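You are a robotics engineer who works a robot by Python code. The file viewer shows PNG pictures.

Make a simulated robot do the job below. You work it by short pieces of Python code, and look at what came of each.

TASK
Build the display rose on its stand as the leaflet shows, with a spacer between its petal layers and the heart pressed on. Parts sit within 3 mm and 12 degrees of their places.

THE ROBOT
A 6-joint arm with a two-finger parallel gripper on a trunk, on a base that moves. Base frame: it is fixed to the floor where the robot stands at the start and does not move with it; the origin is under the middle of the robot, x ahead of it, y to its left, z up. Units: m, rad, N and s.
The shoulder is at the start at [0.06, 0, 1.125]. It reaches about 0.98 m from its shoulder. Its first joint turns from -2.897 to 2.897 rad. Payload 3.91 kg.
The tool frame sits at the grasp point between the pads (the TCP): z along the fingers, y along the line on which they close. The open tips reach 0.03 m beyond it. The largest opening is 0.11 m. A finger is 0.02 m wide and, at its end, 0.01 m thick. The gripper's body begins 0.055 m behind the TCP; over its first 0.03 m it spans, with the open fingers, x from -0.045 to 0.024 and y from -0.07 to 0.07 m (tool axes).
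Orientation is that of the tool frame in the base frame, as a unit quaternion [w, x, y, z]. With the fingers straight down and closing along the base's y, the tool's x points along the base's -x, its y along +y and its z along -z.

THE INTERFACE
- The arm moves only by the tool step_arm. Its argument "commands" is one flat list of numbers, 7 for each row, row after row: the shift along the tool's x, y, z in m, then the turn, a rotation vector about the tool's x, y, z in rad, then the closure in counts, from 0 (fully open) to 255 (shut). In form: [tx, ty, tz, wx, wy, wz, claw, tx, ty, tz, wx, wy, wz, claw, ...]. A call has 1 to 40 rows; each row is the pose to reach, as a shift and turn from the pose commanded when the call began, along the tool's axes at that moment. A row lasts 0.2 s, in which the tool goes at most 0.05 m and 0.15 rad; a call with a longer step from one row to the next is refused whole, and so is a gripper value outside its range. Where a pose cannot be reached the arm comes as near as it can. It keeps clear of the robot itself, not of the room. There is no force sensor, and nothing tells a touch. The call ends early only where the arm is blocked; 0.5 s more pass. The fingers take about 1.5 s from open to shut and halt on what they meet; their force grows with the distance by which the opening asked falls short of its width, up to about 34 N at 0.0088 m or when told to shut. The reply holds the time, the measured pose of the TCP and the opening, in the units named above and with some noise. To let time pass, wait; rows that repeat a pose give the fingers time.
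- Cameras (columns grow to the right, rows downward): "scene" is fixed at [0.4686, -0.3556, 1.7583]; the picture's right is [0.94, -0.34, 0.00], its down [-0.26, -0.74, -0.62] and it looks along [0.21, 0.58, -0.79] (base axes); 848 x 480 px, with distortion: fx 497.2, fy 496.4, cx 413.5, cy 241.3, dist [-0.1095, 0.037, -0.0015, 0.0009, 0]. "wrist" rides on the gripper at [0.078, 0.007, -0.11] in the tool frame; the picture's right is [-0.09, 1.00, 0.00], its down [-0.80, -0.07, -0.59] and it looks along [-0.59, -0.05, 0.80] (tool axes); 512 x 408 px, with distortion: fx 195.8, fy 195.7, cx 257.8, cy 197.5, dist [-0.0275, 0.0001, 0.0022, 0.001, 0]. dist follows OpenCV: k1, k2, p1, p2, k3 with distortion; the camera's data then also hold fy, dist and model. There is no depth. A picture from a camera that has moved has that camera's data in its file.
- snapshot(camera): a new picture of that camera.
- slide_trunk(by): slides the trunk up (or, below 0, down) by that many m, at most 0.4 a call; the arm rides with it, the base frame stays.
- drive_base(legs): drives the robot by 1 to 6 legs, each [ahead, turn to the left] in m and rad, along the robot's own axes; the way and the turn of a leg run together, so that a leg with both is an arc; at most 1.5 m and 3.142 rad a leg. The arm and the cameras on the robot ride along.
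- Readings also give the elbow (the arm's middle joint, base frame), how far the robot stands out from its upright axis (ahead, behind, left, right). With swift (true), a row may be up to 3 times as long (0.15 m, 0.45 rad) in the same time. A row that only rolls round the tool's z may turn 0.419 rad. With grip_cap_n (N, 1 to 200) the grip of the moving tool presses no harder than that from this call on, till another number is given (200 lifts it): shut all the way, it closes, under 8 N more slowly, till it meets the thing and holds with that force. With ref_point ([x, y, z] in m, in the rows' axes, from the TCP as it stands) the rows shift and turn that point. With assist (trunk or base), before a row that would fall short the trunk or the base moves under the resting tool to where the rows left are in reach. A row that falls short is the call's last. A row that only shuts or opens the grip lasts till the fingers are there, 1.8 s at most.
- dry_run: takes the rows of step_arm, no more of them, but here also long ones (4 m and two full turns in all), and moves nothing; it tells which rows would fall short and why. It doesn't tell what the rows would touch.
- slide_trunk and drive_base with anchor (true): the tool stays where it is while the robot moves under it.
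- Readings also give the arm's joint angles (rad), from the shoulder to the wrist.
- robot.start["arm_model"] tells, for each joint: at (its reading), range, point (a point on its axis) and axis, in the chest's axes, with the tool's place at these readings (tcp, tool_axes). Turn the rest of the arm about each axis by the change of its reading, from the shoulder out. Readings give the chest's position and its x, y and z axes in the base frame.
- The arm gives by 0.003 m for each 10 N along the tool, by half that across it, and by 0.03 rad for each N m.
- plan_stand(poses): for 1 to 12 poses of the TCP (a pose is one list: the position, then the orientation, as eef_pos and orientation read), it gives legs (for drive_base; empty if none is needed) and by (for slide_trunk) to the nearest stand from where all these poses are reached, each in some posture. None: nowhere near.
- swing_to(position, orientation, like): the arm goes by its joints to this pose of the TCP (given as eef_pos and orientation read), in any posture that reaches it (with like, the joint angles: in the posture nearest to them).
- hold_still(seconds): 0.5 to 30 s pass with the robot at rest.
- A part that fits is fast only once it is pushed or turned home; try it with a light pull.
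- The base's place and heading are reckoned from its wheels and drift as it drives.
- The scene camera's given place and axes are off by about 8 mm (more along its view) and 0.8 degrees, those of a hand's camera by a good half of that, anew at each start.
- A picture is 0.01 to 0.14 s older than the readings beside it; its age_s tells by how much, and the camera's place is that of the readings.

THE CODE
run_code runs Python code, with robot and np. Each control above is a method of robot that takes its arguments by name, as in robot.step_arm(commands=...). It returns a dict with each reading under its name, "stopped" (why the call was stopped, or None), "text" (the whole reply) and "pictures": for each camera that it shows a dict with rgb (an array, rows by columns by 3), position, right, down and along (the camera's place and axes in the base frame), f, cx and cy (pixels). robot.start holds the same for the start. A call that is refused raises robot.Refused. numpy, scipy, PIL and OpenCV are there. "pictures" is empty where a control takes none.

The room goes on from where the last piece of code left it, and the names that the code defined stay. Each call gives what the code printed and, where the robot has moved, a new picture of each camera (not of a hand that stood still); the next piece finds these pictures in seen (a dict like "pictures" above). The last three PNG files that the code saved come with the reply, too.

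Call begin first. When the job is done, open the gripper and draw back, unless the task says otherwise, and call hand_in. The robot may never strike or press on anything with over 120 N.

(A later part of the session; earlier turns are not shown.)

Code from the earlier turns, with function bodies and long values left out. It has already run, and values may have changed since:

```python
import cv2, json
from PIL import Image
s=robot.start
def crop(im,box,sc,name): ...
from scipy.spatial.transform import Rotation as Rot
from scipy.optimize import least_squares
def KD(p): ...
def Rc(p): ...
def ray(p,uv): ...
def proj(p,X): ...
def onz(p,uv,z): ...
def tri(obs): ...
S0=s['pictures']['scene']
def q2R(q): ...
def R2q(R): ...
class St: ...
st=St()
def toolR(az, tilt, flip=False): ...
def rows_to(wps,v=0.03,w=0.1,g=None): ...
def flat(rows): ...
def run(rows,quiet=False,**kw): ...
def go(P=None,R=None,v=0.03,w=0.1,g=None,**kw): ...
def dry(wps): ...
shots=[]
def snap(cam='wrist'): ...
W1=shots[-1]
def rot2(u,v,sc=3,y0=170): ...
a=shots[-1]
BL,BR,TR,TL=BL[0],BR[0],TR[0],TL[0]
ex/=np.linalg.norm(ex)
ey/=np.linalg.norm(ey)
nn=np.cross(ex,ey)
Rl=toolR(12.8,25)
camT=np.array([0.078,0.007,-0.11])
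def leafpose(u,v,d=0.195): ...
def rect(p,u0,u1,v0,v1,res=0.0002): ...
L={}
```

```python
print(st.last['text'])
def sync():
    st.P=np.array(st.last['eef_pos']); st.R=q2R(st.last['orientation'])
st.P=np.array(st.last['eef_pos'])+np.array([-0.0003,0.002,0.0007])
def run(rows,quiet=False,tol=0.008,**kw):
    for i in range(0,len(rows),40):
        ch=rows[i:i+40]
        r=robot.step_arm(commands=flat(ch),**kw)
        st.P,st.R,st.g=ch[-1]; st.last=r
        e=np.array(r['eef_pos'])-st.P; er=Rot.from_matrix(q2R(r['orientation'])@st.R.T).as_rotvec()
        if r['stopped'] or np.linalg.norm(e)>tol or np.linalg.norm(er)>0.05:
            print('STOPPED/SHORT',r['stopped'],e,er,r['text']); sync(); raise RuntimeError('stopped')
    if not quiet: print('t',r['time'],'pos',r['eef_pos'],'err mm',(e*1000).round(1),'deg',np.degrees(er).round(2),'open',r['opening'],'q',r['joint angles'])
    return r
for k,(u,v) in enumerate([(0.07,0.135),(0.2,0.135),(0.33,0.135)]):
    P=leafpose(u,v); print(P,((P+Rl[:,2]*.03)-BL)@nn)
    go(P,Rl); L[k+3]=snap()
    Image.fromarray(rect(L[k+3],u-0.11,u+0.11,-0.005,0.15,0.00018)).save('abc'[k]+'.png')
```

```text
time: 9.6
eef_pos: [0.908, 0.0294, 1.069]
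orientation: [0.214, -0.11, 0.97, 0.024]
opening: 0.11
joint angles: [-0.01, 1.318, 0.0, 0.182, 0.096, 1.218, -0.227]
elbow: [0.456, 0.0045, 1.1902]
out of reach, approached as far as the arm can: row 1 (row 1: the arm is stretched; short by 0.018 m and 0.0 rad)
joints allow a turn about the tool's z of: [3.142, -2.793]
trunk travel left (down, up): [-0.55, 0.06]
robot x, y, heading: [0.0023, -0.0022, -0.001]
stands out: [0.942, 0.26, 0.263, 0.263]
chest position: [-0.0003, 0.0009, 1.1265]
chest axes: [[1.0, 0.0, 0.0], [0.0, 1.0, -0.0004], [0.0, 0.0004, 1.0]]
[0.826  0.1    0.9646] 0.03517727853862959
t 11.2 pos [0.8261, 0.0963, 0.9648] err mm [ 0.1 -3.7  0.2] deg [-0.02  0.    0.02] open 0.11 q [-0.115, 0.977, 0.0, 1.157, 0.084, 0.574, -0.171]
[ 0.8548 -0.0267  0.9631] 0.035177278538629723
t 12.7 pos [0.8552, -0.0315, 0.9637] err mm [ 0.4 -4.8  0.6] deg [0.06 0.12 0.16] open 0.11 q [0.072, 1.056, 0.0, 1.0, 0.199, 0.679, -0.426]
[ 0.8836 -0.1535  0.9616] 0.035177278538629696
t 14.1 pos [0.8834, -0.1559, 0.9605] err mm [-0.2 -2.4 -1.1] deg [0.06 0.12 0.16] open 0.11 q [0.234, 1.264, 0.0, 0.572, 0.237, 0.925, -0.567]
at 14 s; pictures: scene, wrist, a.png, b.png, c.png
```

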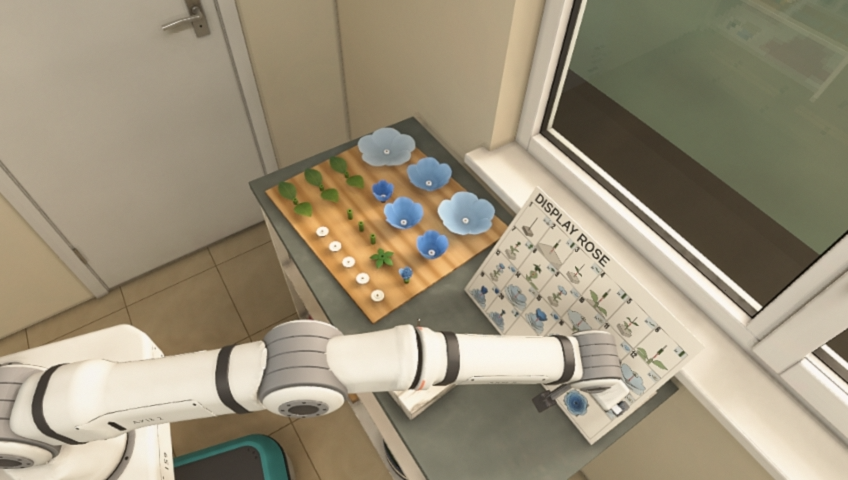

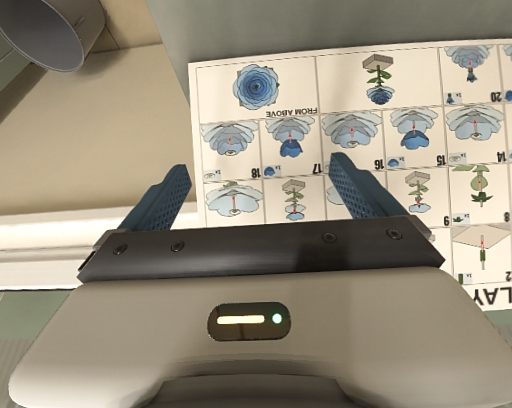

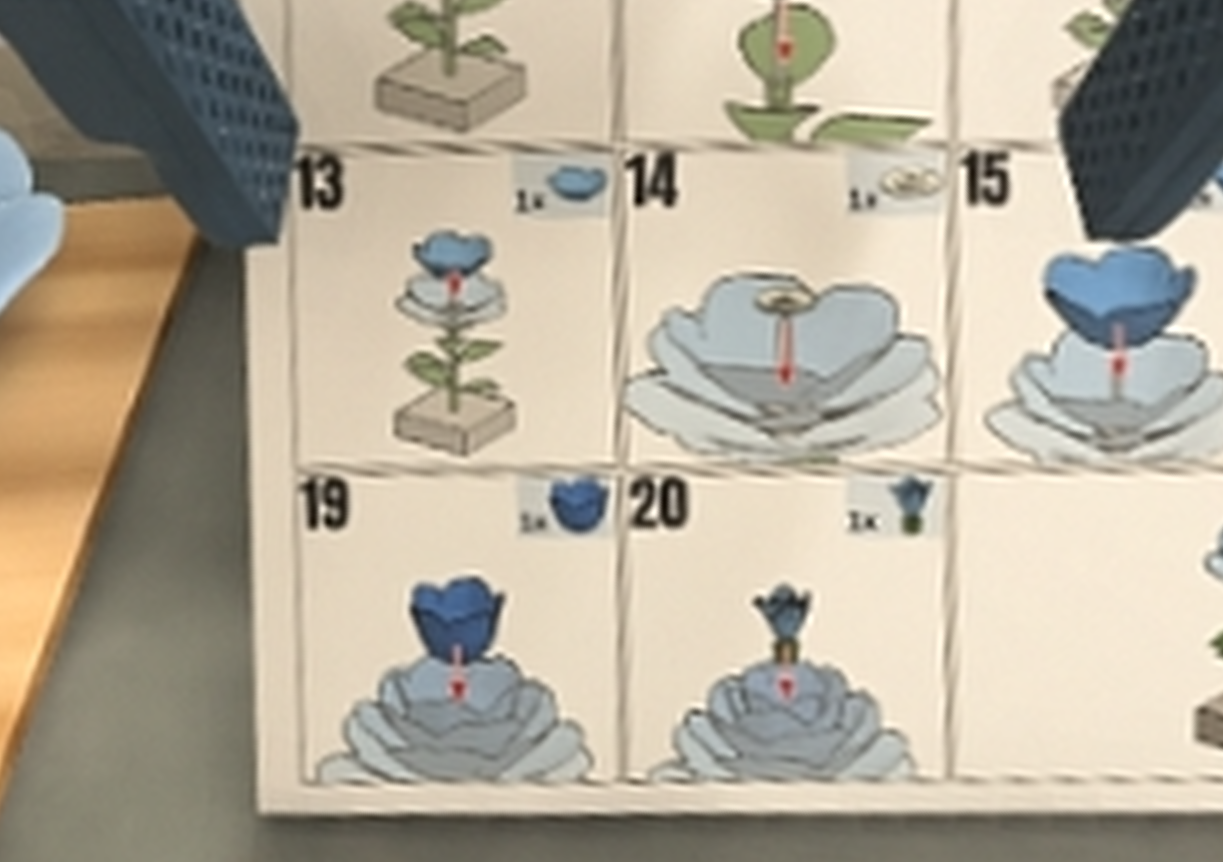

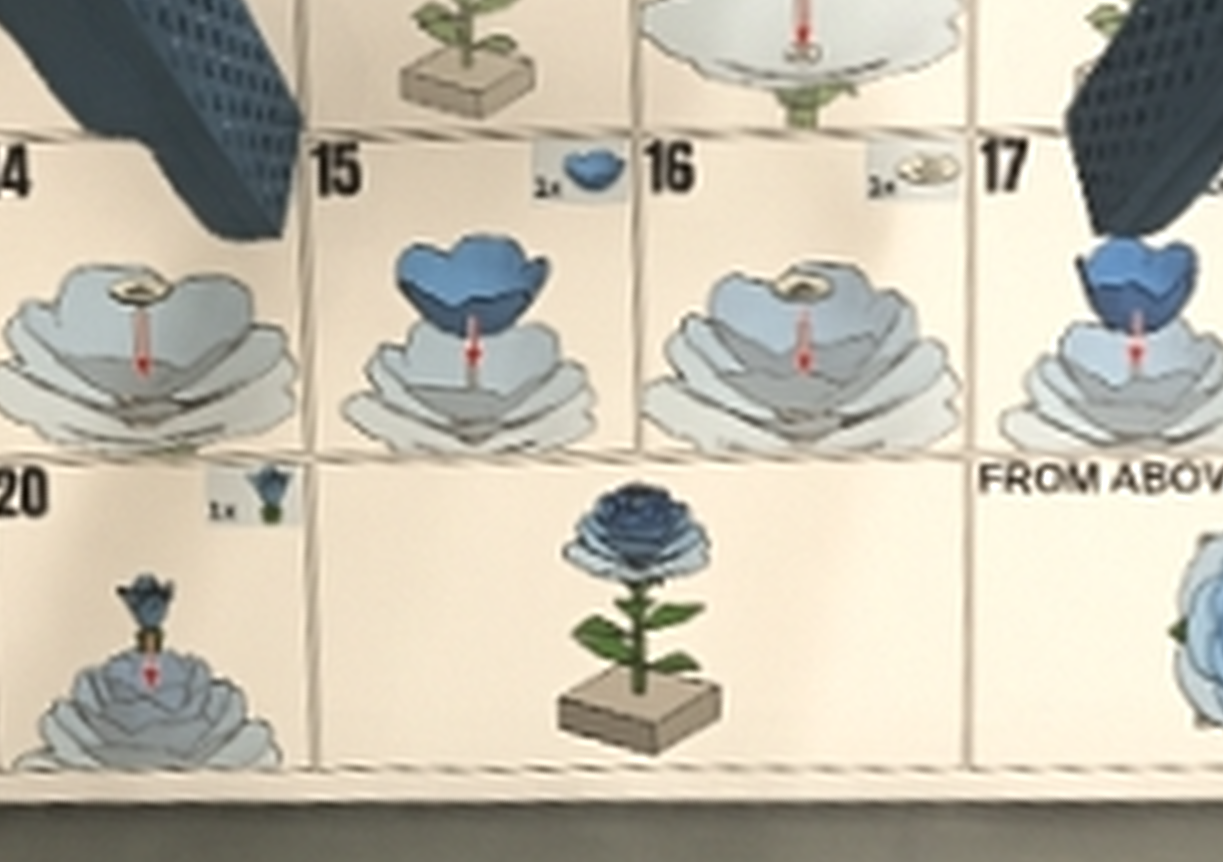

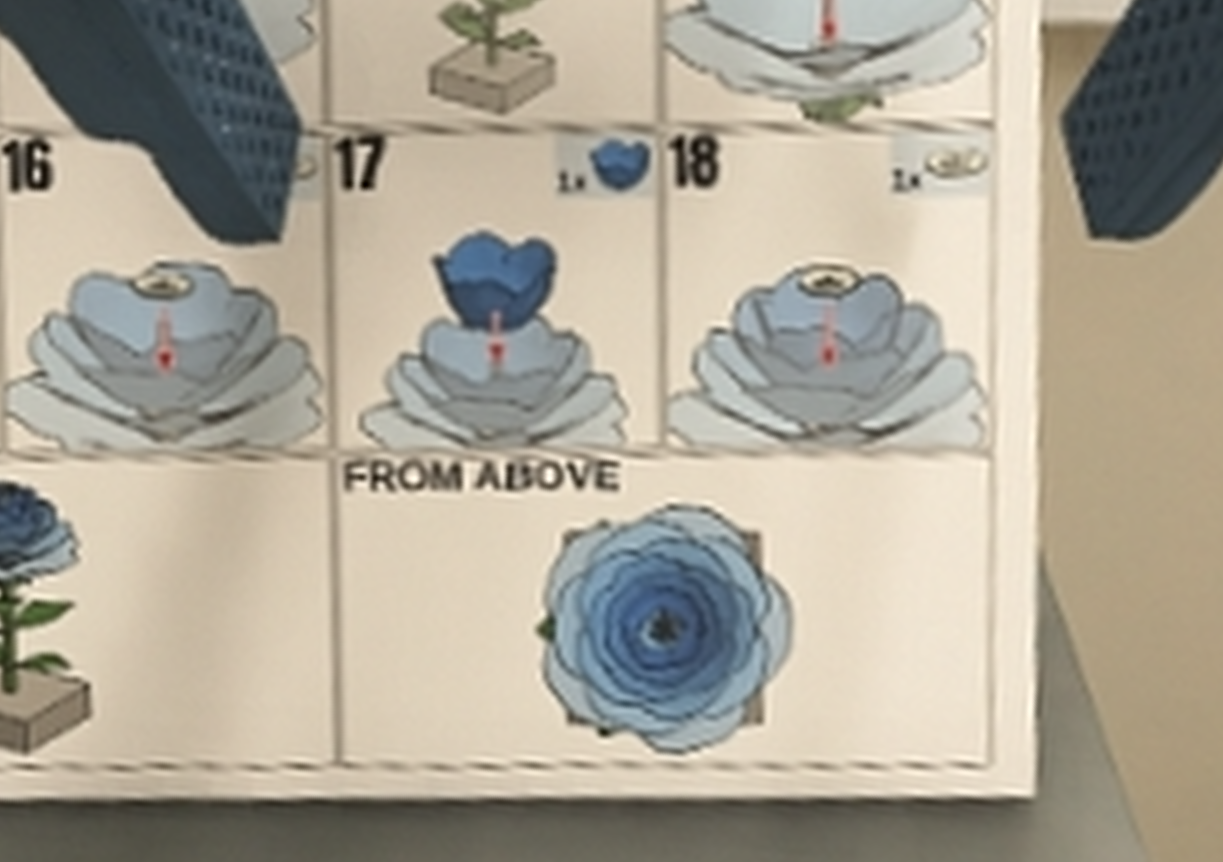

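```python
FA=[L[5]]
for u,v,d in [(0.335,0.145,0.185),(0.30,0.15,0.183),(0.25,0.15,0.185),(0.21,0.147,0.185),(0.17,0.15,0.185),(0.14,0.145,0.185)]:
    go(leafpose(u,v,d)+[0,0.002,0],Rl,quiet=True); FA.append(snap())
def stack(ps,u0,u1,v0,v1,res,ref=0):
    ims=[rect(p,u0,u1,v0,v1,res).astype(np.float32) for p in ps]
    g=lambda a:cv2.GaussianBlur(cv2.cvtColor(a,cv2.COLOR_RGB2GRAY),(0,0),2)
    out=[];R0=g(ims[ref])
    for a in ims:
        sh,_=cv2.phaseCorrelate(R0-R0.mean(),g(a)-g(a).mean())
        M=np.array([[1,0,sh[0]],[0,1,sh[1]]],np.float32)
        try:
            cc,M=cv2.findTransformECC(R0,g(a),M,cv2.MOTION_AFFINE,(3,100,1e-6))
        except Exception as e: print('fail'); continue
        print(round(cc,3),M[:,2])
        if cc>0.93: out.append(cv2.warpAffine(a,M,a.shape[1::-1],flags=cv2.INTER_CUBIC|cv2.WARP_INVERSE_MAP,borderMode=cv2.BORDER_REPLICATE))
    return np.mean(out,0),out
m,outs=stack(FA,0.308,0.372,0.005,0.062,0.00006)
sh=np.clip(m+1.5*(m-cv2.GaussianBlur(m,(0,0),9)),0,255).astype(np.uint8)
Image.fromarray(sh).save('a.png')
Image.fromarray(np.clip(outs[-2],0,255).astype(np.uint8)).save('b.png')
```

```text
1.0 [ 0. -0.]
0.986 [ 18.0903 -36.1704]
0.985 [-74.7139 -14.1579]
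0.986 [-145.4302    6.6696]
0.982 [-246.6047  -11.0056]
0.989 [-343.4285    3.0745]
0.986 [-384.0023   22.2397]
at 19 s; pictures: scene, wrist, a.png, b.png
```

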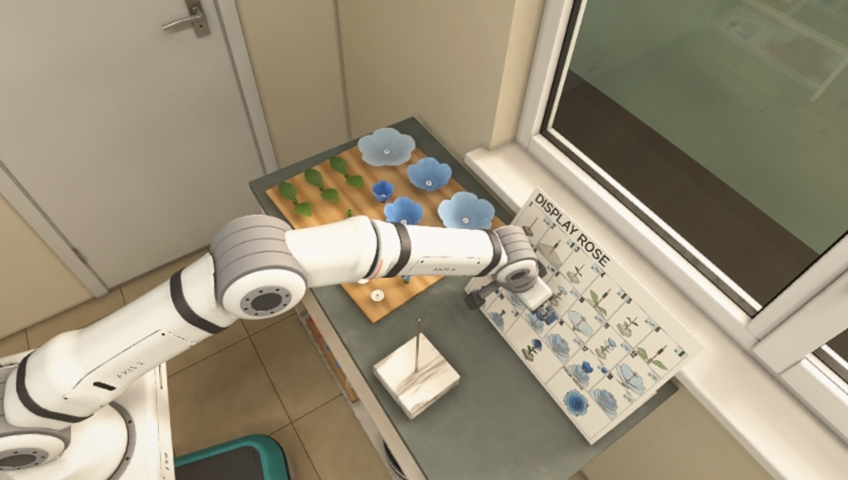

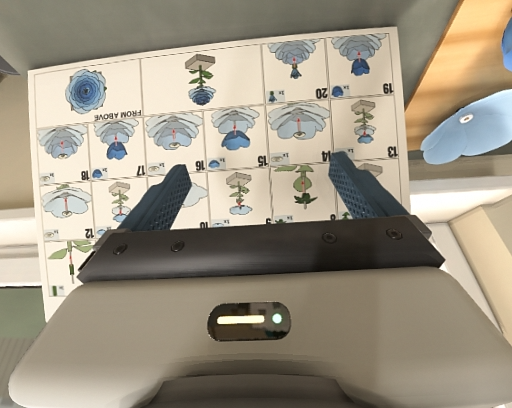

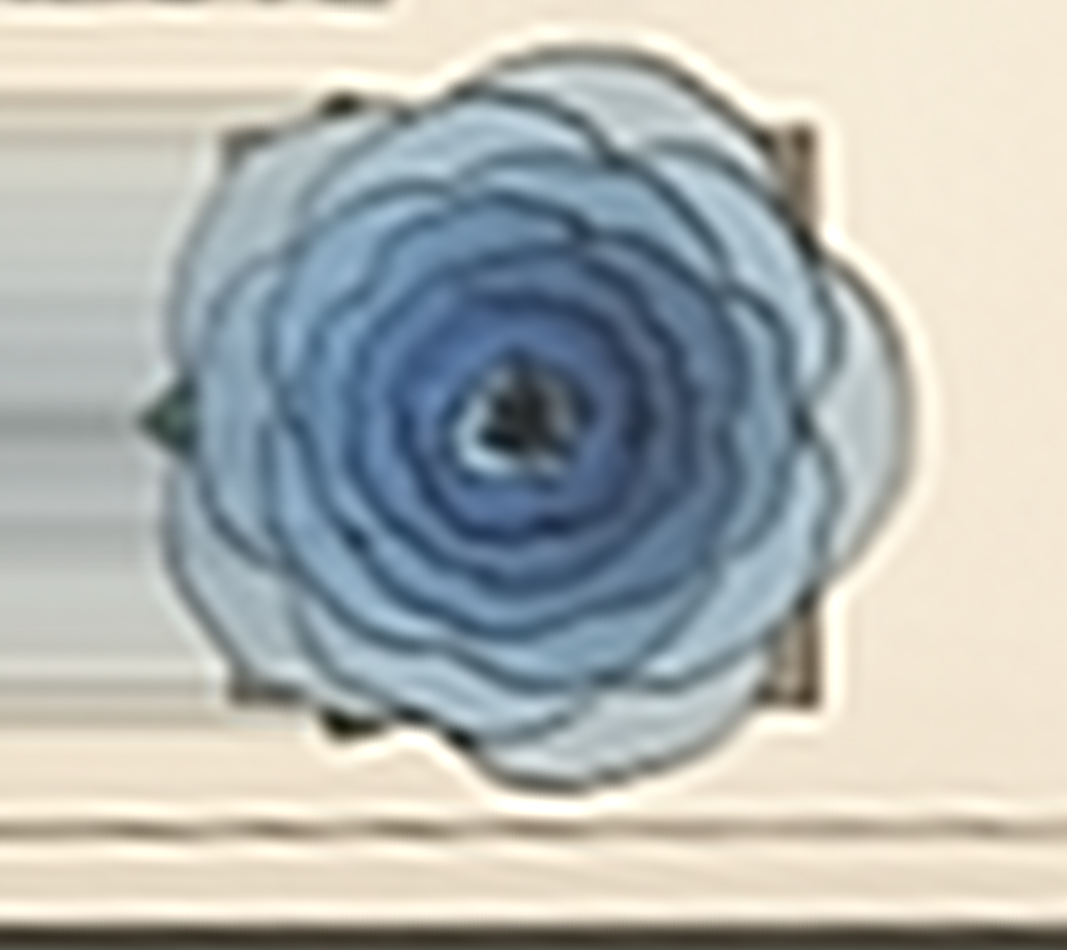

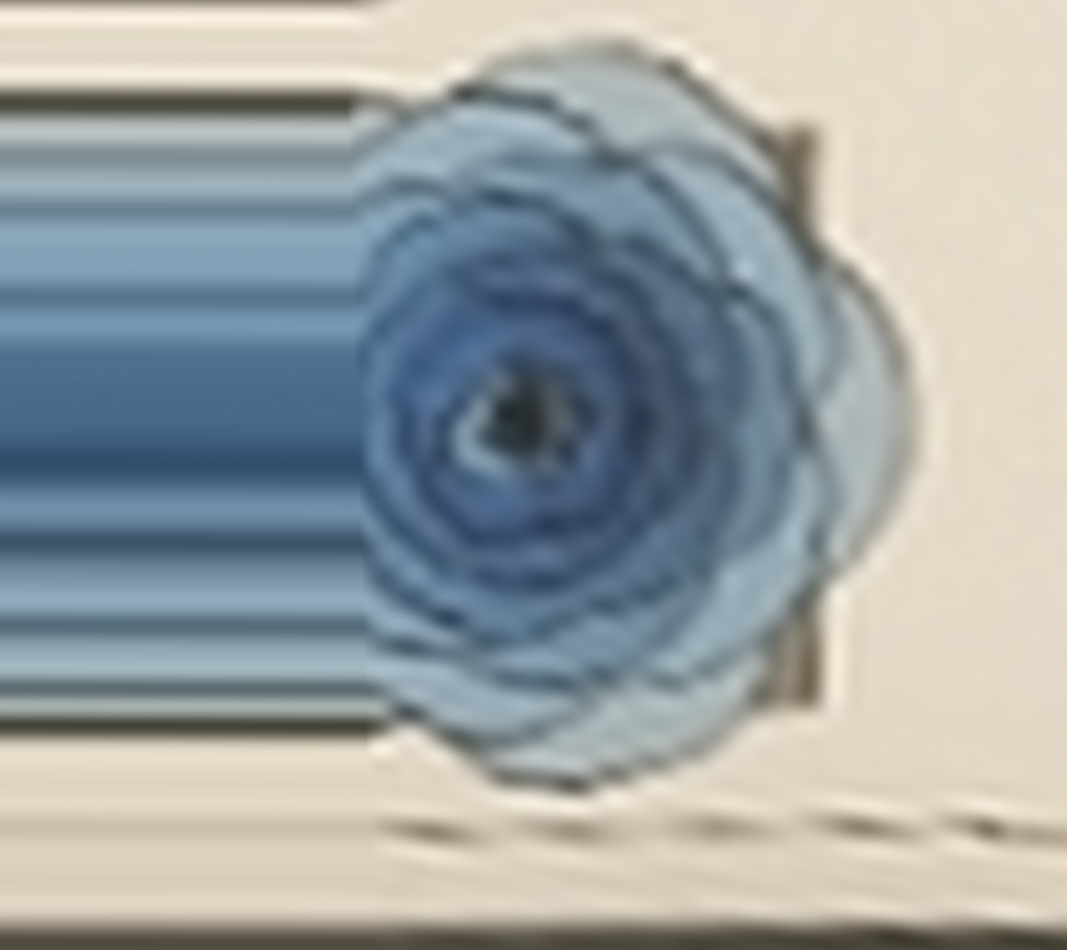

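```python
def up(p,name,box=None,sc=3):
    im=p['rgb']
    if box is None: box=(0,0,512,240)
    x0,y0,x1,y1=box
    Image.fromarray(cv2.resize(im[y0:y1,x0:x1][::-1,::-1],None,fx=sc,fy=sc,interpolation=cv2.INTER_CUBIC)).save(name)
go([0.76,0.12,1.15],Rl,quiet=True)
go([0.66,0.25,1.12],toolR(20,20),quiet=True); snap()
go([0.66,0.26,0.96],toolR(20,20)); up(snap(),'a.png')
go([0.60,0.42,0.96],toolR(25,20)); up(snap(),'b.png')
go([0.74,0.40,0.97],toolR(25,25)); up(snap(),'c.png')
```

```text
t 24.0 pos [0.6589, 0.2577, 0.9585] err mm [-1.1 -2.3 -1.5] deg [0.28 0.17 0.17] open 0.11 q [-0.41, 0.738, 0.0, 1.634, -0.038, 0.422, 0.091]
t 25.6 pos [0.5997, 0.4175, 0.9592] err mm [-0.3 -2.5 -0.8] deg [ 0.16  0.11 -0.11] open 0.11 q [-0.684, 0.799, 0.0, 1.504, -0.175, 0.503, 0.389]
t 27.1 pos [0.7394, 0.3966, 0.9682] err mm [-0.6 -3.4 -1.8] deg [0.16 0.3  0.14] open 0.11 q [-0.539, 1.009, 0.0, 1.07, -0.066, 0.632, 0.147]
at 27 s; pictures: scene, wrist, a.png, b.png, c.png
```

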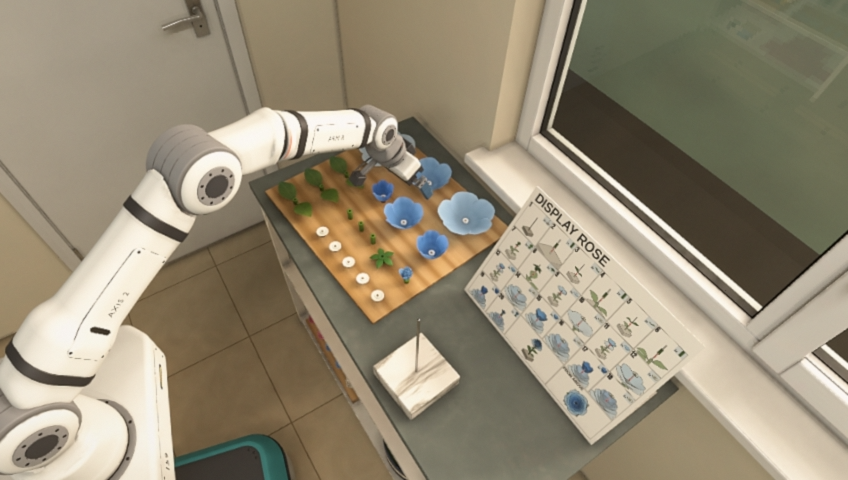

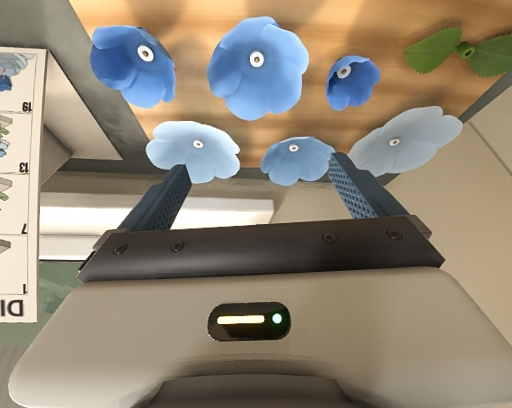

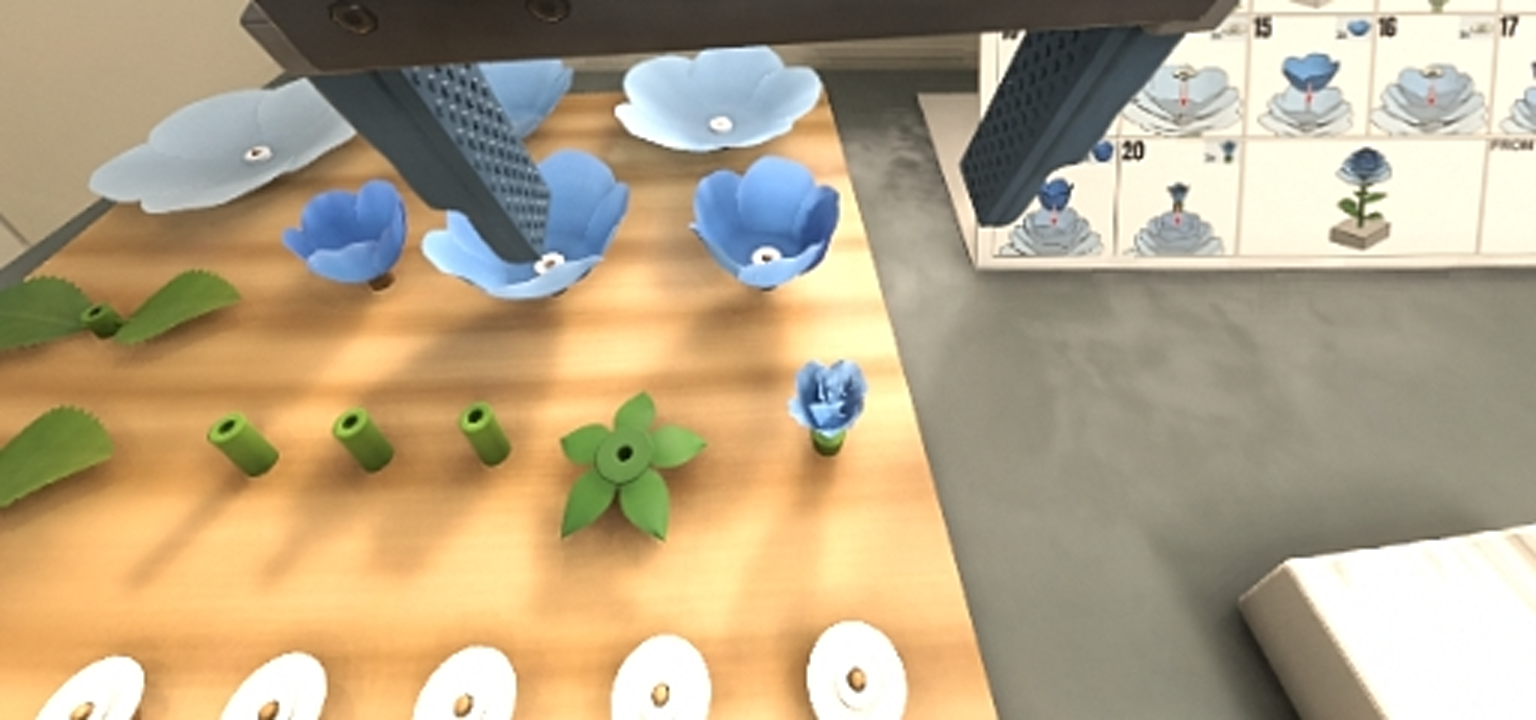

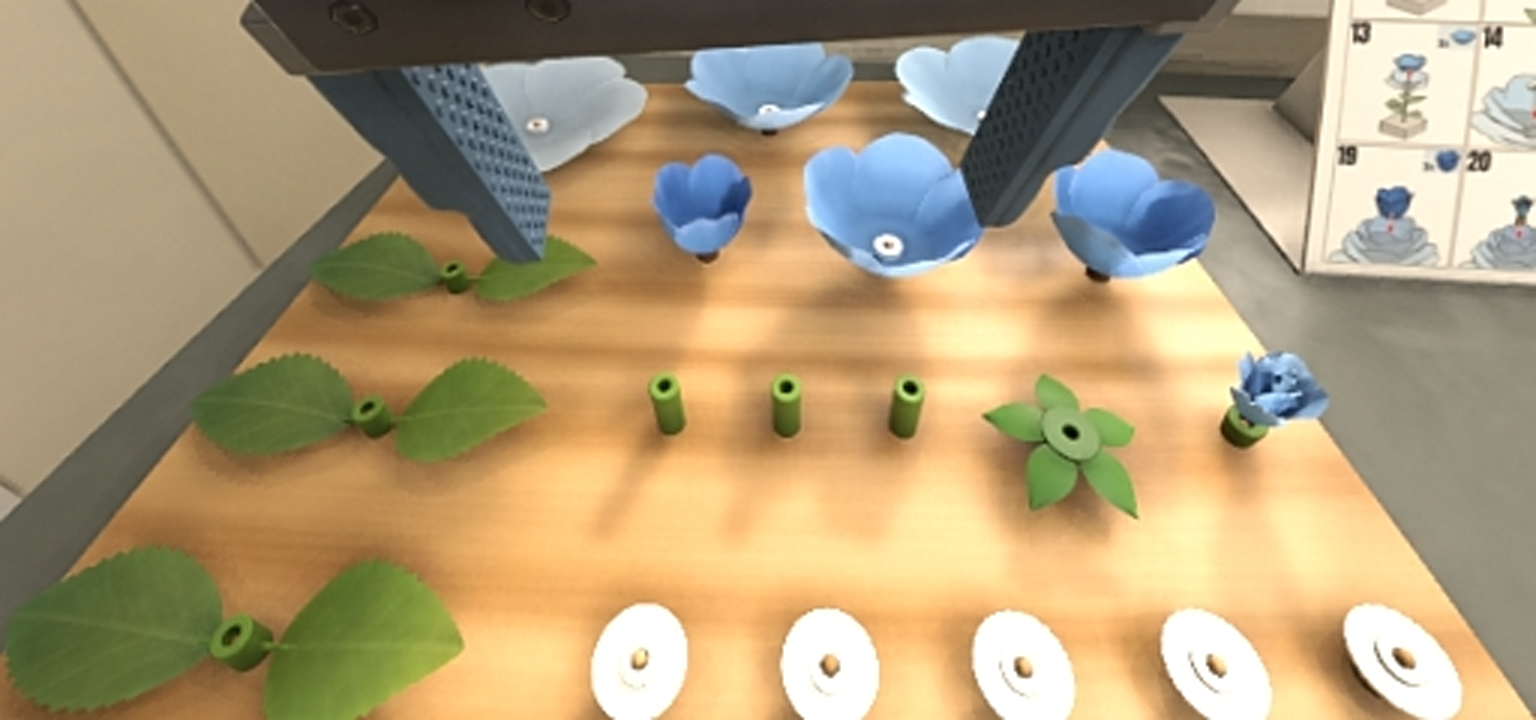

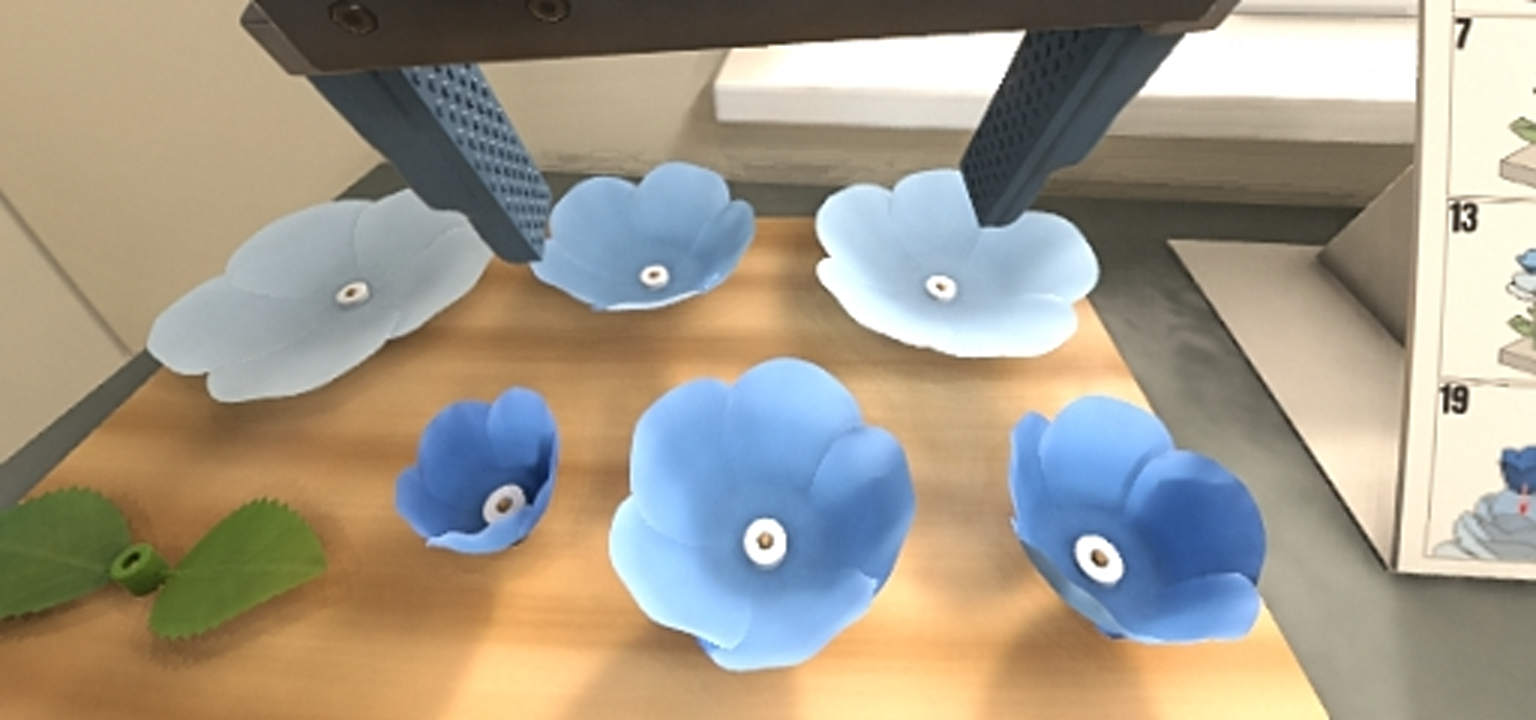

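```python
A,B,C=shots[-3:]
def ru(u,v,sc=3,box=(0,0,512,240)): return (box[2]-1-((u+.5)/sc-.5), box[3]-1-((v+.5)/sc-.5))
for n,o in dict(P1=[(A,(257,154)),(B,(538,124)),(C,(352,293))],P2=[(A,(721,124)),(C,(940,287))],P3=[(B,(769,110)),(C,(654,275))],P4=[(A,(549,263)),(B,(887,244)),(C,(765,541))],P5=[(A,(766,257)),(C,(1099,558))],
  T1=[(A,(229,426)),(B,(664,385))],T2=[(A,(351,422)),(B,(786,386))],T3=[(A,(477,415)),(B,(910,388))],cal=[(A,(625,453)),(B,(1071,432))],L3=[(A,(96,315)),(B,(453,270)),(C,(129,562))],
  s1=[(A,(856,679)),(B,(1404,657))],s2=[(A,(660,694)),(B,(1216,664))],s3=[(A,(463,704)),(B,(1023,667))],T3b=[(A,(496,456)),(B,(904,427))],T1b=[(A,(262,463)),(B,(671,423))]).items():
    print(n,tri([(p,ru(*uv)) for p,uv in o]))
go([0.55,0.33,1.0],toolR(25,40),quiet=True)
print(dry([([0.48,0.30,0.90],toolR(25,55))])['stopped'])
```

```text
P1 (array([0.7669, 0.654 , 0.8103]), [0.0008, 0.0005, 0.0005])
P2 (array([0.8828, 0.3545, 0.8022]), [0.0006, 0.0006])
P3 (array([0.8322, 0.5017, 0.8121]), [0.0003, 0.0003])
P4 (array([0.7295, 0.3986, 0.8074]), [0.0003, 0.0005, 0.0008])
P5 (array([0.7628, 0.2886, 0.805 ]), [0.0003, 0.0003])
T1 (array([0.6114, 0.4685, 0.8174]), [0.0, 0.0])
T2 (array([0.6268, 0.4212, 0.8177]), [0.0003, 0.0003])
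T3 (array([0.6427, 0.3741, 0.8171]), [0.0001, 0.0001])
cal (array([0.647 , 0.3127, 0.8114]), [0.0001, 0.0001])
L3 (array([0.6406, 0.6145, 0.8038]), [0.0009, 0.0007, 0.0011])
s1 (array([0.6053, 0.2186, 0.8053]), [0.0003, 0.0003])
s2 (array([0.587 , 0.2733, 0.8056]), [0.0003, 0.0003])
s3 (array([0.5688, 0.328 , 0.8059]), [0.0, 0.0])
T3b (array([0.641 , 0.3733, 0.7901]), [0.0005, 0.0005])
T1b (array([0.6105, 0.4685, 0.7903]), [0.0001, 0.0001])
would fall short: row 1 (row 1: joint 6 at its end (1 is at the shoulder); short by 0.045 m and 0.105 rad; another posture of the arm reaches the last pose; with assist the robot looks for a place from which the rows are in reach)
None
at 29 s; pictures: scene, wrist
```

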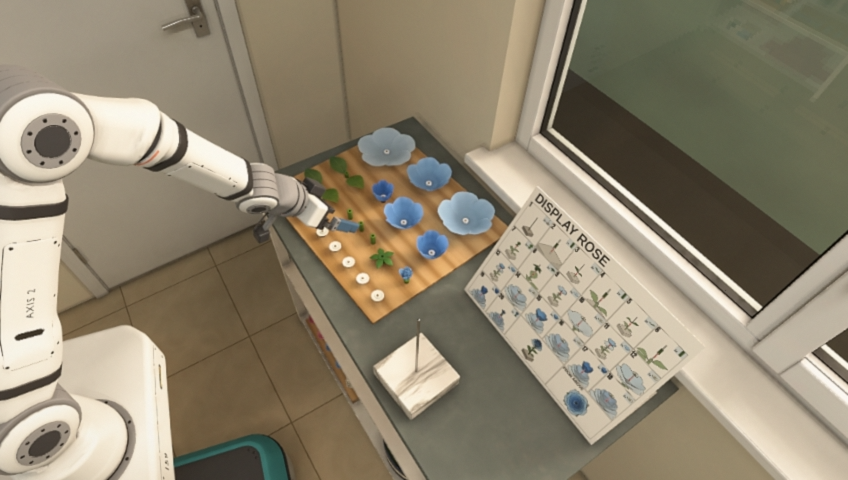

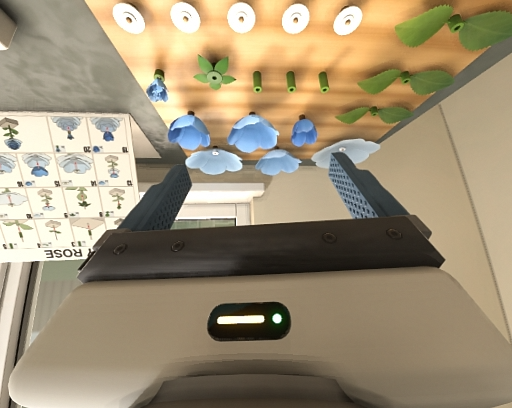

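```python
am=s['arm_model'];Q0=np.array(am['at']);RNG=np.array(am['range']);AX=np.array(am['axis']);PT=np.array(am['point']);TCP0=np.array(am['tcp']);TA0=np.array(am['tool_axes']).T
JI=[0,1,3,4,5,6]
def fk_chest(q,pts=False):
    R=np.eye(3);t=np.zeros(3);out=[]
    for j in JI:
        out.append(R@PT[j]+t)
        Rj=Rot.from_rotvec(AX[j]/np.linalg.norm(AX[j])*(q[j]-Q0[j])).as_matrix()
        t=t+R@(PT[j]-Rj@PT[j]);R=R@Rj
    return (R@TCP0+t,R@TA0,out) if pts else (R@TCP0+t,R@TA0)
def chest(r=None):
    r=r or st.last; return np.array(r['chest position']),np.array(r['chest axes']).T
def fk(q,ch=None):
    c,Rc_=ch or chest(); P,R=fk_chest(q); return c+Rc_@P,Rc_@R
def ik(P,R,q0,ch=None):
    ch=ch or chest()
    def f(x):
        q=np.zeros(7);q[JI]=x;p,r=fk(q,ch);return np.r_[p-P,0.3*Rot.from_matrix(r@R.T).as_rotvec()]
    x0=np.clip(np.array(q0)[JI],RNG[JI,0]+1e-3,RNG[JI,1]-1e-3)
    o=least_squares(f,x0,bounds=(RNG[JI,0],RNG[JI,1]),xtol=1e-6,ftol=1e-8,max_nfev=60);q=np.zeros(7);q[JI]=o.x
    return q,np.linalg.norm(o.fun)
print(fk(st.last['joint angles'])[0],st.last['eef_pos'])
print(onz(S0,(100,297),0),onz(S0,(268,222),0))
def rollR(az,tilt,roll): return toolR(az,tilt)@Rot.from_euler('z',roll,degrees=True).as_matrix()
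tests={'tube':([0.62,0.41,0.82],toolR(20,40)),'L1':([0.48,0.555,0.81],toolR(109,40)),'L3':([0.64,0.61,0.81],toolR(109,40)),'L1b':([0.48,0.555,0.81],toolR(-71,40)),'L3b':([0.64,0.61,0.81],toolR(-71,40)),
'rod0':([0.61,0.02,0.86],toolR(0,40)),'rod0hi':([0.61,0.02,1.08],toolR(0,40)),'rod79':([0.61,0.02,0.9],toolR(79,40)),'rod49':([0.61,0.02,0.9],toolR(49,40)),'rod-41':([0.61,0.02,0.9],toolR(-41,40)),'rod-71':([0.61,0.02,0.9],toolR(-71,40)),
'P1':([0.70,0.60,0.84],rollR(40,55,90)),'P1rod':([0.53,0.04,1.05],rollR(-20,55,90)),'P2':([0.81,0.34,0.85],rollR(10,45,90)),'P4':([0.73,0.4,0.86],toolR(15,0)),'rodtop':([0.61,0.02,1.1],toolR(0,0)),'sp':([0.55,0.38,0.83],toolR(15,0))}
for bx,by,zc in [(0.065,0.18,0.8),(0.03,0.18,0.75)]:
    ch=(np.array([bx,by,zc]),Rot.from_euler('z',13,degrees=True).as_matrix());print(bx,by,zc)
    for n,(P,R) in tests.items():
        q,e=ik(np.array(P),R,[0,0.3,0,1.6,0,1.0,0],ch);print('  ',n,q.round(2),round(e,4))
```

```text
[0.5502 0.3282 1.0001] [0.548, 0.3277, 1.0]
[-0.4406  1.1124  0.    ] [ 0.3302  1.2855 -0.    ]
0.065 0.18 0.8
   tube [-0.2   0.17  0.    2.11 -0.3   0.18  0.36] 0.0
   L1 [-0.31  0.3   0.    1.96  0.89  0.95 -1.93] 0.0
   L3 [-0.25  0.68  0.    1.33  0.77  1.15 -1.76] 0.0
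   L1b [-0.77  0.55  0.    1.56 -0.53  1.52  2.4 ] 0.0
   L3b [-0.62  0.96  0.    0.8  -0.6   1.74  2.1 ] 0.0
   rod0 [ 0.68  0.08  0.    2.1   0.75  0.43 -1.06] 0.0
   rod0hi [ 0.68 -0.03  0.    1.61  0.35  0.95 -0.57] 0.0
   rod79 [ 0.81  0.41  0.    1.53  0.64  1.53 -2.09] 0.0
   rod49 [ 0.83  0.24  0.    1.76  0.77  1.17 -1.78] 0.0
   rod-41 [ 0.45  0.04  0.    2.03 -0.64  0.53  0.96] 0.0
   rod-71 [ 0.34  0.15  0.    1.88 -0.8   0.94  1.57] 0.0
   P1 [-0.36  0.47  0.    1.72  1.58  0.09 -0.07] 0.0
   P1rod [ 0.6  -0.36  0.    2.09  0.04  0.45  1.53] 0.0
   P2 [ 0.01  0.47  0.    1.6  -0.11  0.29  1.71] 0.0
   P4 [-0.1   0.64  0.    1.12 -0.    1.38  0.07] 0.0
   rodtop [ 0.57  0.35  0.    0.93 -0.    1.86 -0.34] 0.0
   sp [-0.19  0.22  0.    1.86 -0.    1.06  0.15] 0.0
0.03 0.18 0.75
   tube [-0.17  0.17  0.    1.94 -0.1   0.33  0.13] 0.0
   L1 [-0.27  0.3   0.    1.79  0.81  1.07 -1.82] 0.0
   L3 [-0.23  0.73  0.    1.09  0.72  1.3  -1.64] 0.0
   L1b [-0.72  0.55  0.    1.41 -0.55  1.63  2.28] 0.0
   L3b [-0.59  1.18  0.    0.23 -0.68  2.01  1.84] 0.0001
   rod0 [ 0.65  0.1   0.    1.92  0.54  0.53 -0.81] 0.0
   rod0hi [ 0.65  0.07  0.    1.36  0.3   1.08 -0.47] 0.0
   rod79 [ 0.77  0.46  0.    1.31  0.65  1.64 -1.97] 0.0
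   rod49 [ 0.79  0.28  0.    1.57  0.73  1.26 -1.64] 0.0
   rod-41 [ 0.43  0.08  0.    1.83 -0.53  0.67  0.84] 0.0
   rod-71 [ 0.33  0.2   0.    1.68 -0.73  1.06  1.44] 0.0
   P1 [-0.33  0.48  0.    1.55  0.64  0.2   0.85] 0.0
   P1rod [ 0.55 -0.27  0.    1.89 -0.04  0.57  1.61] 0.0
   P2 [ 0.02  0.51  0.    1.39 -0.05  0.45  1.64] 0.0
   P4 [-0.08  0.77  0.    0.75  0.    1.62  0.05] 0.0
   rodtop [ 0.55  0.49  0.    0.6  -0.    2.01 -0.32] 0.0216
   sp [-0.16  0.26  0.    1.67 -0.    1.22  0.12] 0.0
at 29 s; pictures: none, as the robot has not moved
```

```python
go([0.52,0.28,1.15],toolR(20,15),quiet=True)
go([0.47,0.22,1.15],toolR(20,10))
r=robot.drive_base(legs=[[0,np.radians(73)],[0.19,0],[0,np.radians(-60)]],anchor=True);st.last=r;print(r['text'])
```

```text
t 32.7 pos [0.4706, 0.2179, 1.1489] err mm [ 0.6 -2.1 -1.1] deg [-0.   -0.14  0.11] open 0.11 q [-0.497, 0.14, 0.0, 1.977, -0.035, 0.852, 0.166]
time: 56.0
eef_pos: [0.4638, 0.2242, 1.148]
orientation: [0.086, -0.178, 0.98, 0.014]
opening: 0.11
joint angles: [0.15, -0.126, 0.0, 2.278, 0.061, 0.822, -0.307]
elbow: [0.0989, 0.1794, 1.5219]
trunk travel left (down, up): [-0.545, 0.065]
robot x, y, heading: [0.0551, 0.1692, 0.239]
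stands out: [0.445, 0.26, 0.263, 0.263]
chest position: [0.056, 0.1687, 1.1213]
chest axes: [[0.9709, 0.2395, -0.0004], [-0.2395, 0.9709, 0.0], [0.0004, 0.0001, 1.0]]
at 56 s; pictures: scene, wrist
```

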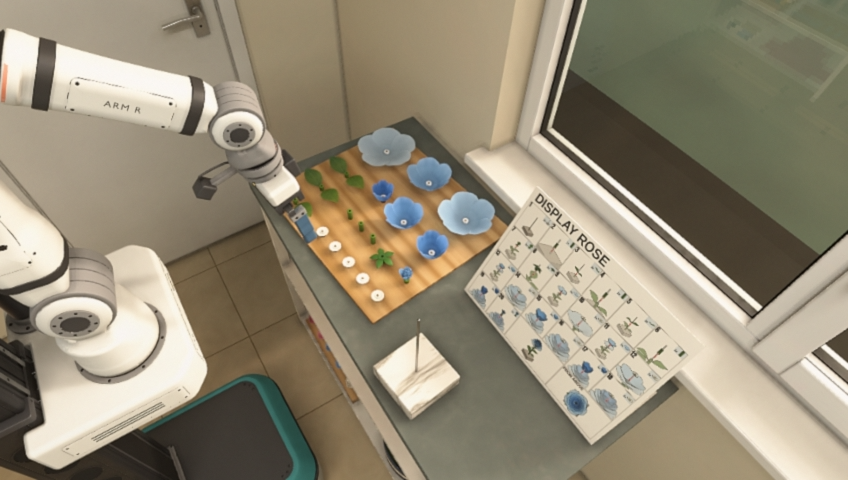

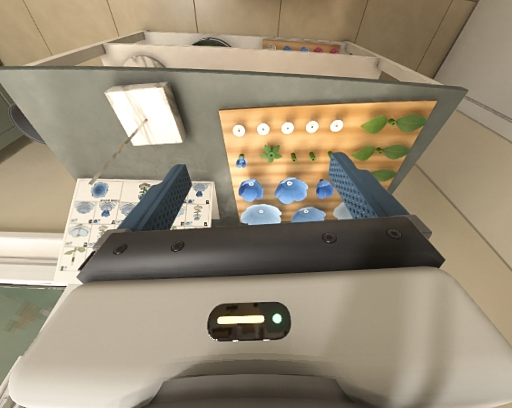

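```python
r=robot.slide_trunk(by=-0.32,anchor=True);st.last=r;print(r['text'])
Ps=[];Qs=[]
for i in range(10):
    r=robot.hold_still(seconds=0.5);st.last=r;Ps.append(r['eef_pos']);Qs.append(r['orientation']);print(r['eef_pos'],r['orientation'],r['joint angles'],r['chest position'],r['opening'])
st.P=np.mean(Ps,0);st.R=q2R(np.mean(Qs,0));print(np.std(Ps,0),np.std(Qs,0))
```

```text
time: 61.2
eef_pos: [0.463, 0.2234, 1.1508]
orientation: [0.086, -0.178, 0.98, 0.014]
opening: 0.11
joint angles: [0.15, -0.154, 0.0, 1.414, 0.045, 1.712, -0.258]
elbow: [0.0888, 0.1794, 1.2006]
trunk travel left (down, up): [-0.225, 0.385]
robot x, y, heading: [0.0551, 0.1692, 0.237]
stands out: [0.444, 0.26, 0.263, 0.263]
chest position: [0.0547, 0.1668, 0.8021]
chest axes: [[0.9709, 0.2393, 0.0], [-0.2393, 0.9709, 0.0], [0.0, 0.0, 1.0]]
[0.463, 0.2234, 1.1504] [0.086, -0.178, 0.98, 0.014] [0.15, -0.154, 0.0, 1.415, 0.045, 1.71, -0.26] [0.0547, 0.1668, 0.8022] 0.11
[0.463, 0.2234, 1.1503] [0.086, -0.178, 0.98, 0.014] [0.15, -0.154, 0.0, 1.415, 0.045, 1.71, -0.26] [0.0547, 0.1668, 0.8022] 0.11
[0.463, 0.2234, 1.1503] [0.086, -0.178, 0.98, 0.014] [0.15, -0.154, 0.0, 1.417, 0.045, 1.71, -0.26] [0.0547, 0.1668, 0.8022] 0.11
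[0.4627, 0.2242, 1.148] [0.086, -0.178, 0.98, 0.014] [0.15, -0.154, 0.0, 1.417, 0.045, 1.71, -0.26] [0.0547, 0.1668, 0.8022] 0.11
[0.4627, 0.2242, 1.148] [0.086, -0.178, 0.98, 0.014] [0.15, -0.154, 0.0, 1.417, 0.045, 1.71, -0.26] [0.0547, 0.1668, 0.8022] 0.11
[0.4627, 0.2242, 1.148] [0.086, -0.178, 0.98, 0.014] [0.15, -0.154, 0.0, 1.417, 0.045, 1.71, -0.26] [0.0547, 0.1668, 0.8022] 0.11
[0.4627, 0.2242, 1.148] [0.086, -0.178, 0.98, 0.014] [0.15, -0.154, 0.0, 1.417, 0.045, 1.71, -0.26] [0.0547, 0.1668, 0.8022] 0.11
[0.4627, 0.2242, 1.148] [0.086, -0.178, 0.98, 0.014] [0.15, -0.154, 0.0, 1.417, 0.045, 1.71, -0.26] [0.0547, 0.1668, 0.8022] 0.11
[0.4627, 0.2242, 1.148] [0.086, -0.178, 0.98, 0.014] [0.15, -0.154, 0.0, 1.417, 0.045, 1.71, -0.26] [0.0547, 0.1668, 0.8022] 0.11
[0.4627, 0.2242, 1.1479] [0.086, -0.178, 0.98, 0.014] [0.15, -0.154, 0.0, 1.417, 0.045, 1.71, -0.26] [0.0547, 0.1668, 0.8022] 0.11
[0.0001 0.0004 0.0011] [0. 0. 0. 0.]
at 66 s; pictures: scene, wrist
```

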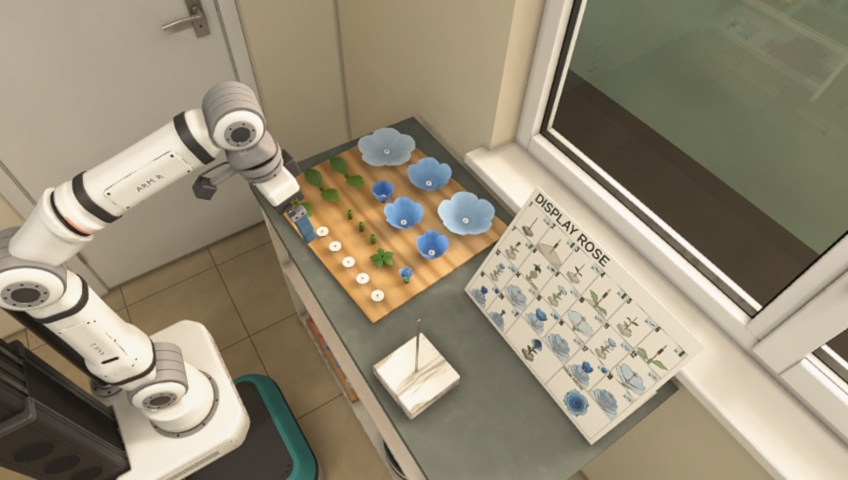

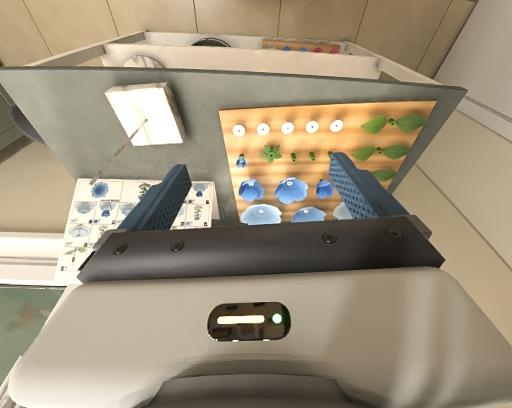

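```python
st.P=np.array([0.4628,0.2238,1.149])
def boxpts(x,y,z,d=0.008):
    g=[np.linspace(a,b,max(2,int((b-a)/d)+1)) for a,b in (x,y,z)]
    G=np.stack(np.meshgrid(*g,indexing='ij'),-1); m=np.zeros(G.shape[:3],bool)
    m[[0,-1]]=1;m[:,[0,-1]]=1;m[:,:,[0,-1]]=1
    return G[m]
BODY=np.vstack([boxpts((-.045,.024),(-.07,.07),(-.085,-.055)),boxpts((-.047,.04),(-.075,.075),(-.135,-.085)),boxpts((-.05,.05),(-.055,.055),(-.25,-.135),0.015),boxpts((.062,.115),(-.022,.036),(-.15,-.095))])
ROD=np.array([0.622,0.018,1.04])
def clearance(P,R,q=None,op=0.11):
    F=np.vstack([boxpts((-.01,.01),(op/2,op/2+.015),(-.055,.03)),boxpts((-.01,.01),(-op/2-.015,-op/2),(-.055,.03))])
    out={}
    for n,pts in (('body',BODY),('fing',F)):
        W=P+pts@R.T
        out[n+'_rod']=np.sqrt(np.sum((W[:,:2]-ROD[:2])**2,1)+np.maximum(W[:,2]-ROD[2],0)**2).min()
        out[n+'_z']=W[:,2].min()
    if q is not None:
        c,Rch=chest();_,_,J=fk_chest(q,True);J=[c+Rch@j for j in J]
        W=np.vstack([np.linspace(J[1],J[2],20),np.linspace(J[2],J[4],20)])
        out['arm_rod']=np.sqrt(np.sum((W[:,:2]-ROD[:2])**2,1)+np.maximum(W[:,2]-ROD[2],0)**2).min()-0.06
    return out
def check(wps,op=0.11,pr=True):
    rows=rows_to(wps,0.03,0.1);q=np.array(st.last['joint angles']);mn={};dq=0;emax=0;j6=9
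    for P,R,_ in rows:
        q1,e=ik(P,R,q);dq=max(dq,np.abs(q1-q).max());q=q1;emax=max(emax,e);j6=min(j6,abs(q[5]))
        for k,v in clearance(P,R,q,op).items(): mn[k]=min(mn.get(k,9),v)
    mn={k:round(float(v),3) for k,v in mn.items()};mn.update(dq=round(dq,2),err=round(emax,4),j6=round(j6,2))
    if pr: print(mn,q.round(2))
    return mn
cal=[([0.56,0.26,1.0],toolR(15,10)),([0.58,0.28,0.90],toolR(15,0)),([0.60,0.30,0.90],toolR(60,10)),([0.58,0.42,0.90],toolR(100,15)),([0.52,0.52,0.9],toolR(60,0)),([0.62,0.57,0.91],toolR(20,5)),([0.70,0.56,0.94],toolR(30,15)),([0.72,0.42,0.95],toolR(20,5)),([0.79,0.38,0.95],toolR(10,20)),([0.68,0.34,0.93],toolR(-40,15)),([0.60,0.40,0.92],toolR(-80,20)),([0.57,0.42,0.90],toolR(-20,25)),([0.58,0.38,0.88],toolR(20,42)),([0.60,0.28,0.89],toolR(15,42)),([0.58,0.33,0.95],rollR(20,35,80)),([0.58,0.33,0.95],rollR(20,35,0)),([0.58,0.33,0.95],rollR(20,35,-80)),([0.55,0.25,1.0],toolR(10,25))]
check(cal)
```

```text
{'body_rod': 0.167, 'body_z': 0.874, 'fing_rod': 0.171, 'fing_z': 0.851, 'arm_rod': 0.202, 'dq': np.float64(0.26), 'err': np.float64(0.0), 'j6': np.float64(0.27)} [ 0.09 -0.13  0.    1.85  0.01  0.98 -0.03]
at 66 s; pictures: none, as the robot has not moved
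```

```python
def settle(t=0.5):
    st.last=robot.hold_still(seconds=t); return st.last
def look(cam='wrist'):
    p=snap(cam); p['q']=np.array(st.last['joint angles']); p['chest']=chest(); return p
n0=len(shots)
for P,R in cal:
    go(P,R,quiet=True); r=settle(1.0); p=look()
    print(p['id'],((p['P']-st.P)*1000).round(1),np.degrees(Rot.from_matrix(p['R']@st.R.T).as_rotvec()).round(2),((fk(p['q'])[0]-st.P)*1000).round(1),r['chest position'])
def sheet(ps,name,cols=3,box=(0,0,512,230),sc=1):
    ims=[]
    for p in ps:
        a=np.ascontiguousarray(p['rgb'][box[1]:box[3],box[0]:box[2]][::-1,::-1]); a=cv2.resize(a,None,fx=sc,fy=sc,interpolation=cv2.INTER_CUBIC)
        cv2.putText(a,str(p['id']),(5,20),0,0.6,(255,0,0),2); ims.append(a)
    while len(ims)%cols: ims.append(ims[0]*0)
    Image.fromarray(np.vstack([np.hstack(ims[i:i+cols]) for i in range(0,len(ims),cols)])).save(name)
sheet(shots[n0:],'a.png')
```

```text
21 [-1.1  0.  -1.3] [0.02 0.28 0.11] [-1.  -2.7 -1.2] [0.0547, 0.1668, 0.8022]
22 [-1.8  0.5  0.1] [ 0.08  0.24 -0.05] [-2.1 -0.8  0.9] [0.0548, 0.1668, 0.8022]
23 [-0.9  1.3 -0.6] [0.16 0.01 0.24] [-0.6 -0.9  0.7] [0.0548, 0.1668, 0.8022]
24 [ 0.4  1.4 -0.2] [0.25 0.06 0.32] [-0.   0.4  1.4] [0.0548, 0.1668, 0.8022]
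25 [ 0.1  0.9 -0.5] [-0.06  0.1  -0.1 ] [-1.3 -0.9  1.1] [0.0548, 0.1668, 0.8022]
26 [ 0.9 -0.3  0.4] [0.   0.23 0.17] [-0.8 -1.4  0.9] [0.0548, 0.1669, 0.8022]
27 [ 1.5 -0.4 -0.3] [-0.23 -0.06  0.26] [ 0.3 -2.1  1.5] [0.0548, 0.1669, 0.8022]
28 [ 0.5 -0.3  1.5] [-0.1   0.21 -0.17] [-0.9 -2.4  1.6] [0.0548, 0.1668, 0.8022]
29 [1.  0.3 0. ] [0.05 0.   0.26] [ 0.  -2.4  1.7] [0.0548, 0.1668, 0.8022]
30 [ 0.4 -0.4 -0.2] [0.24 0.12 0.04] [-1.3 -1.2  1.3] [0.0548, 0.1668, 0.8022]
31 [ 0.2  0.8 -0.4] [ 0.07 -0.16  0.24] [-0.6 -1.1 -0.3] [0.0548, 0.1668, 0.8022]
32 [-0.4  0.3  0.1] [ 0.01 -0.09  0.2 ] [-1.3 -0.6  1.4] [0.0547, 0.1668, 0.8022]
33 [0.  1.  0.8] [ 0.02  0.02 -0.14] [-1.1 -0.5  1.7] [0.0547, 0.1668, 0.8022]
34 [-0.8 -1.  -1.8] [0.25 0.04 0.37] [-0.3 -2.6 -0.3] [0.0547, 0.1668, 0.8022]
35 [-0.2  0.7 -0.1] [-0.17  0.01 -0.06] [-1.  -1.3  1.7] [0.0547, 0.1668, 0.8022]
36 [-0.1 -0.3 -0.3] [-0.07 -0.01  0.15] [-1.3 -1.4  0.9] [0.0547, 0.1668, 0.8022]
37 [-0.7 -1.6  0.3] [ 0.21 -0.36  0.24] [-0.9 -2.1  0.7] [0.0547, 0.1668, 0.8022]
38 [-0.1  0.8 -0.6] [-0.1  -0.18  0.08] [-1.1 -1.5  0.3] [0.0547, 0.1668, 0.8022]
at 122 s; pictures: scene, wrist, a.png
```

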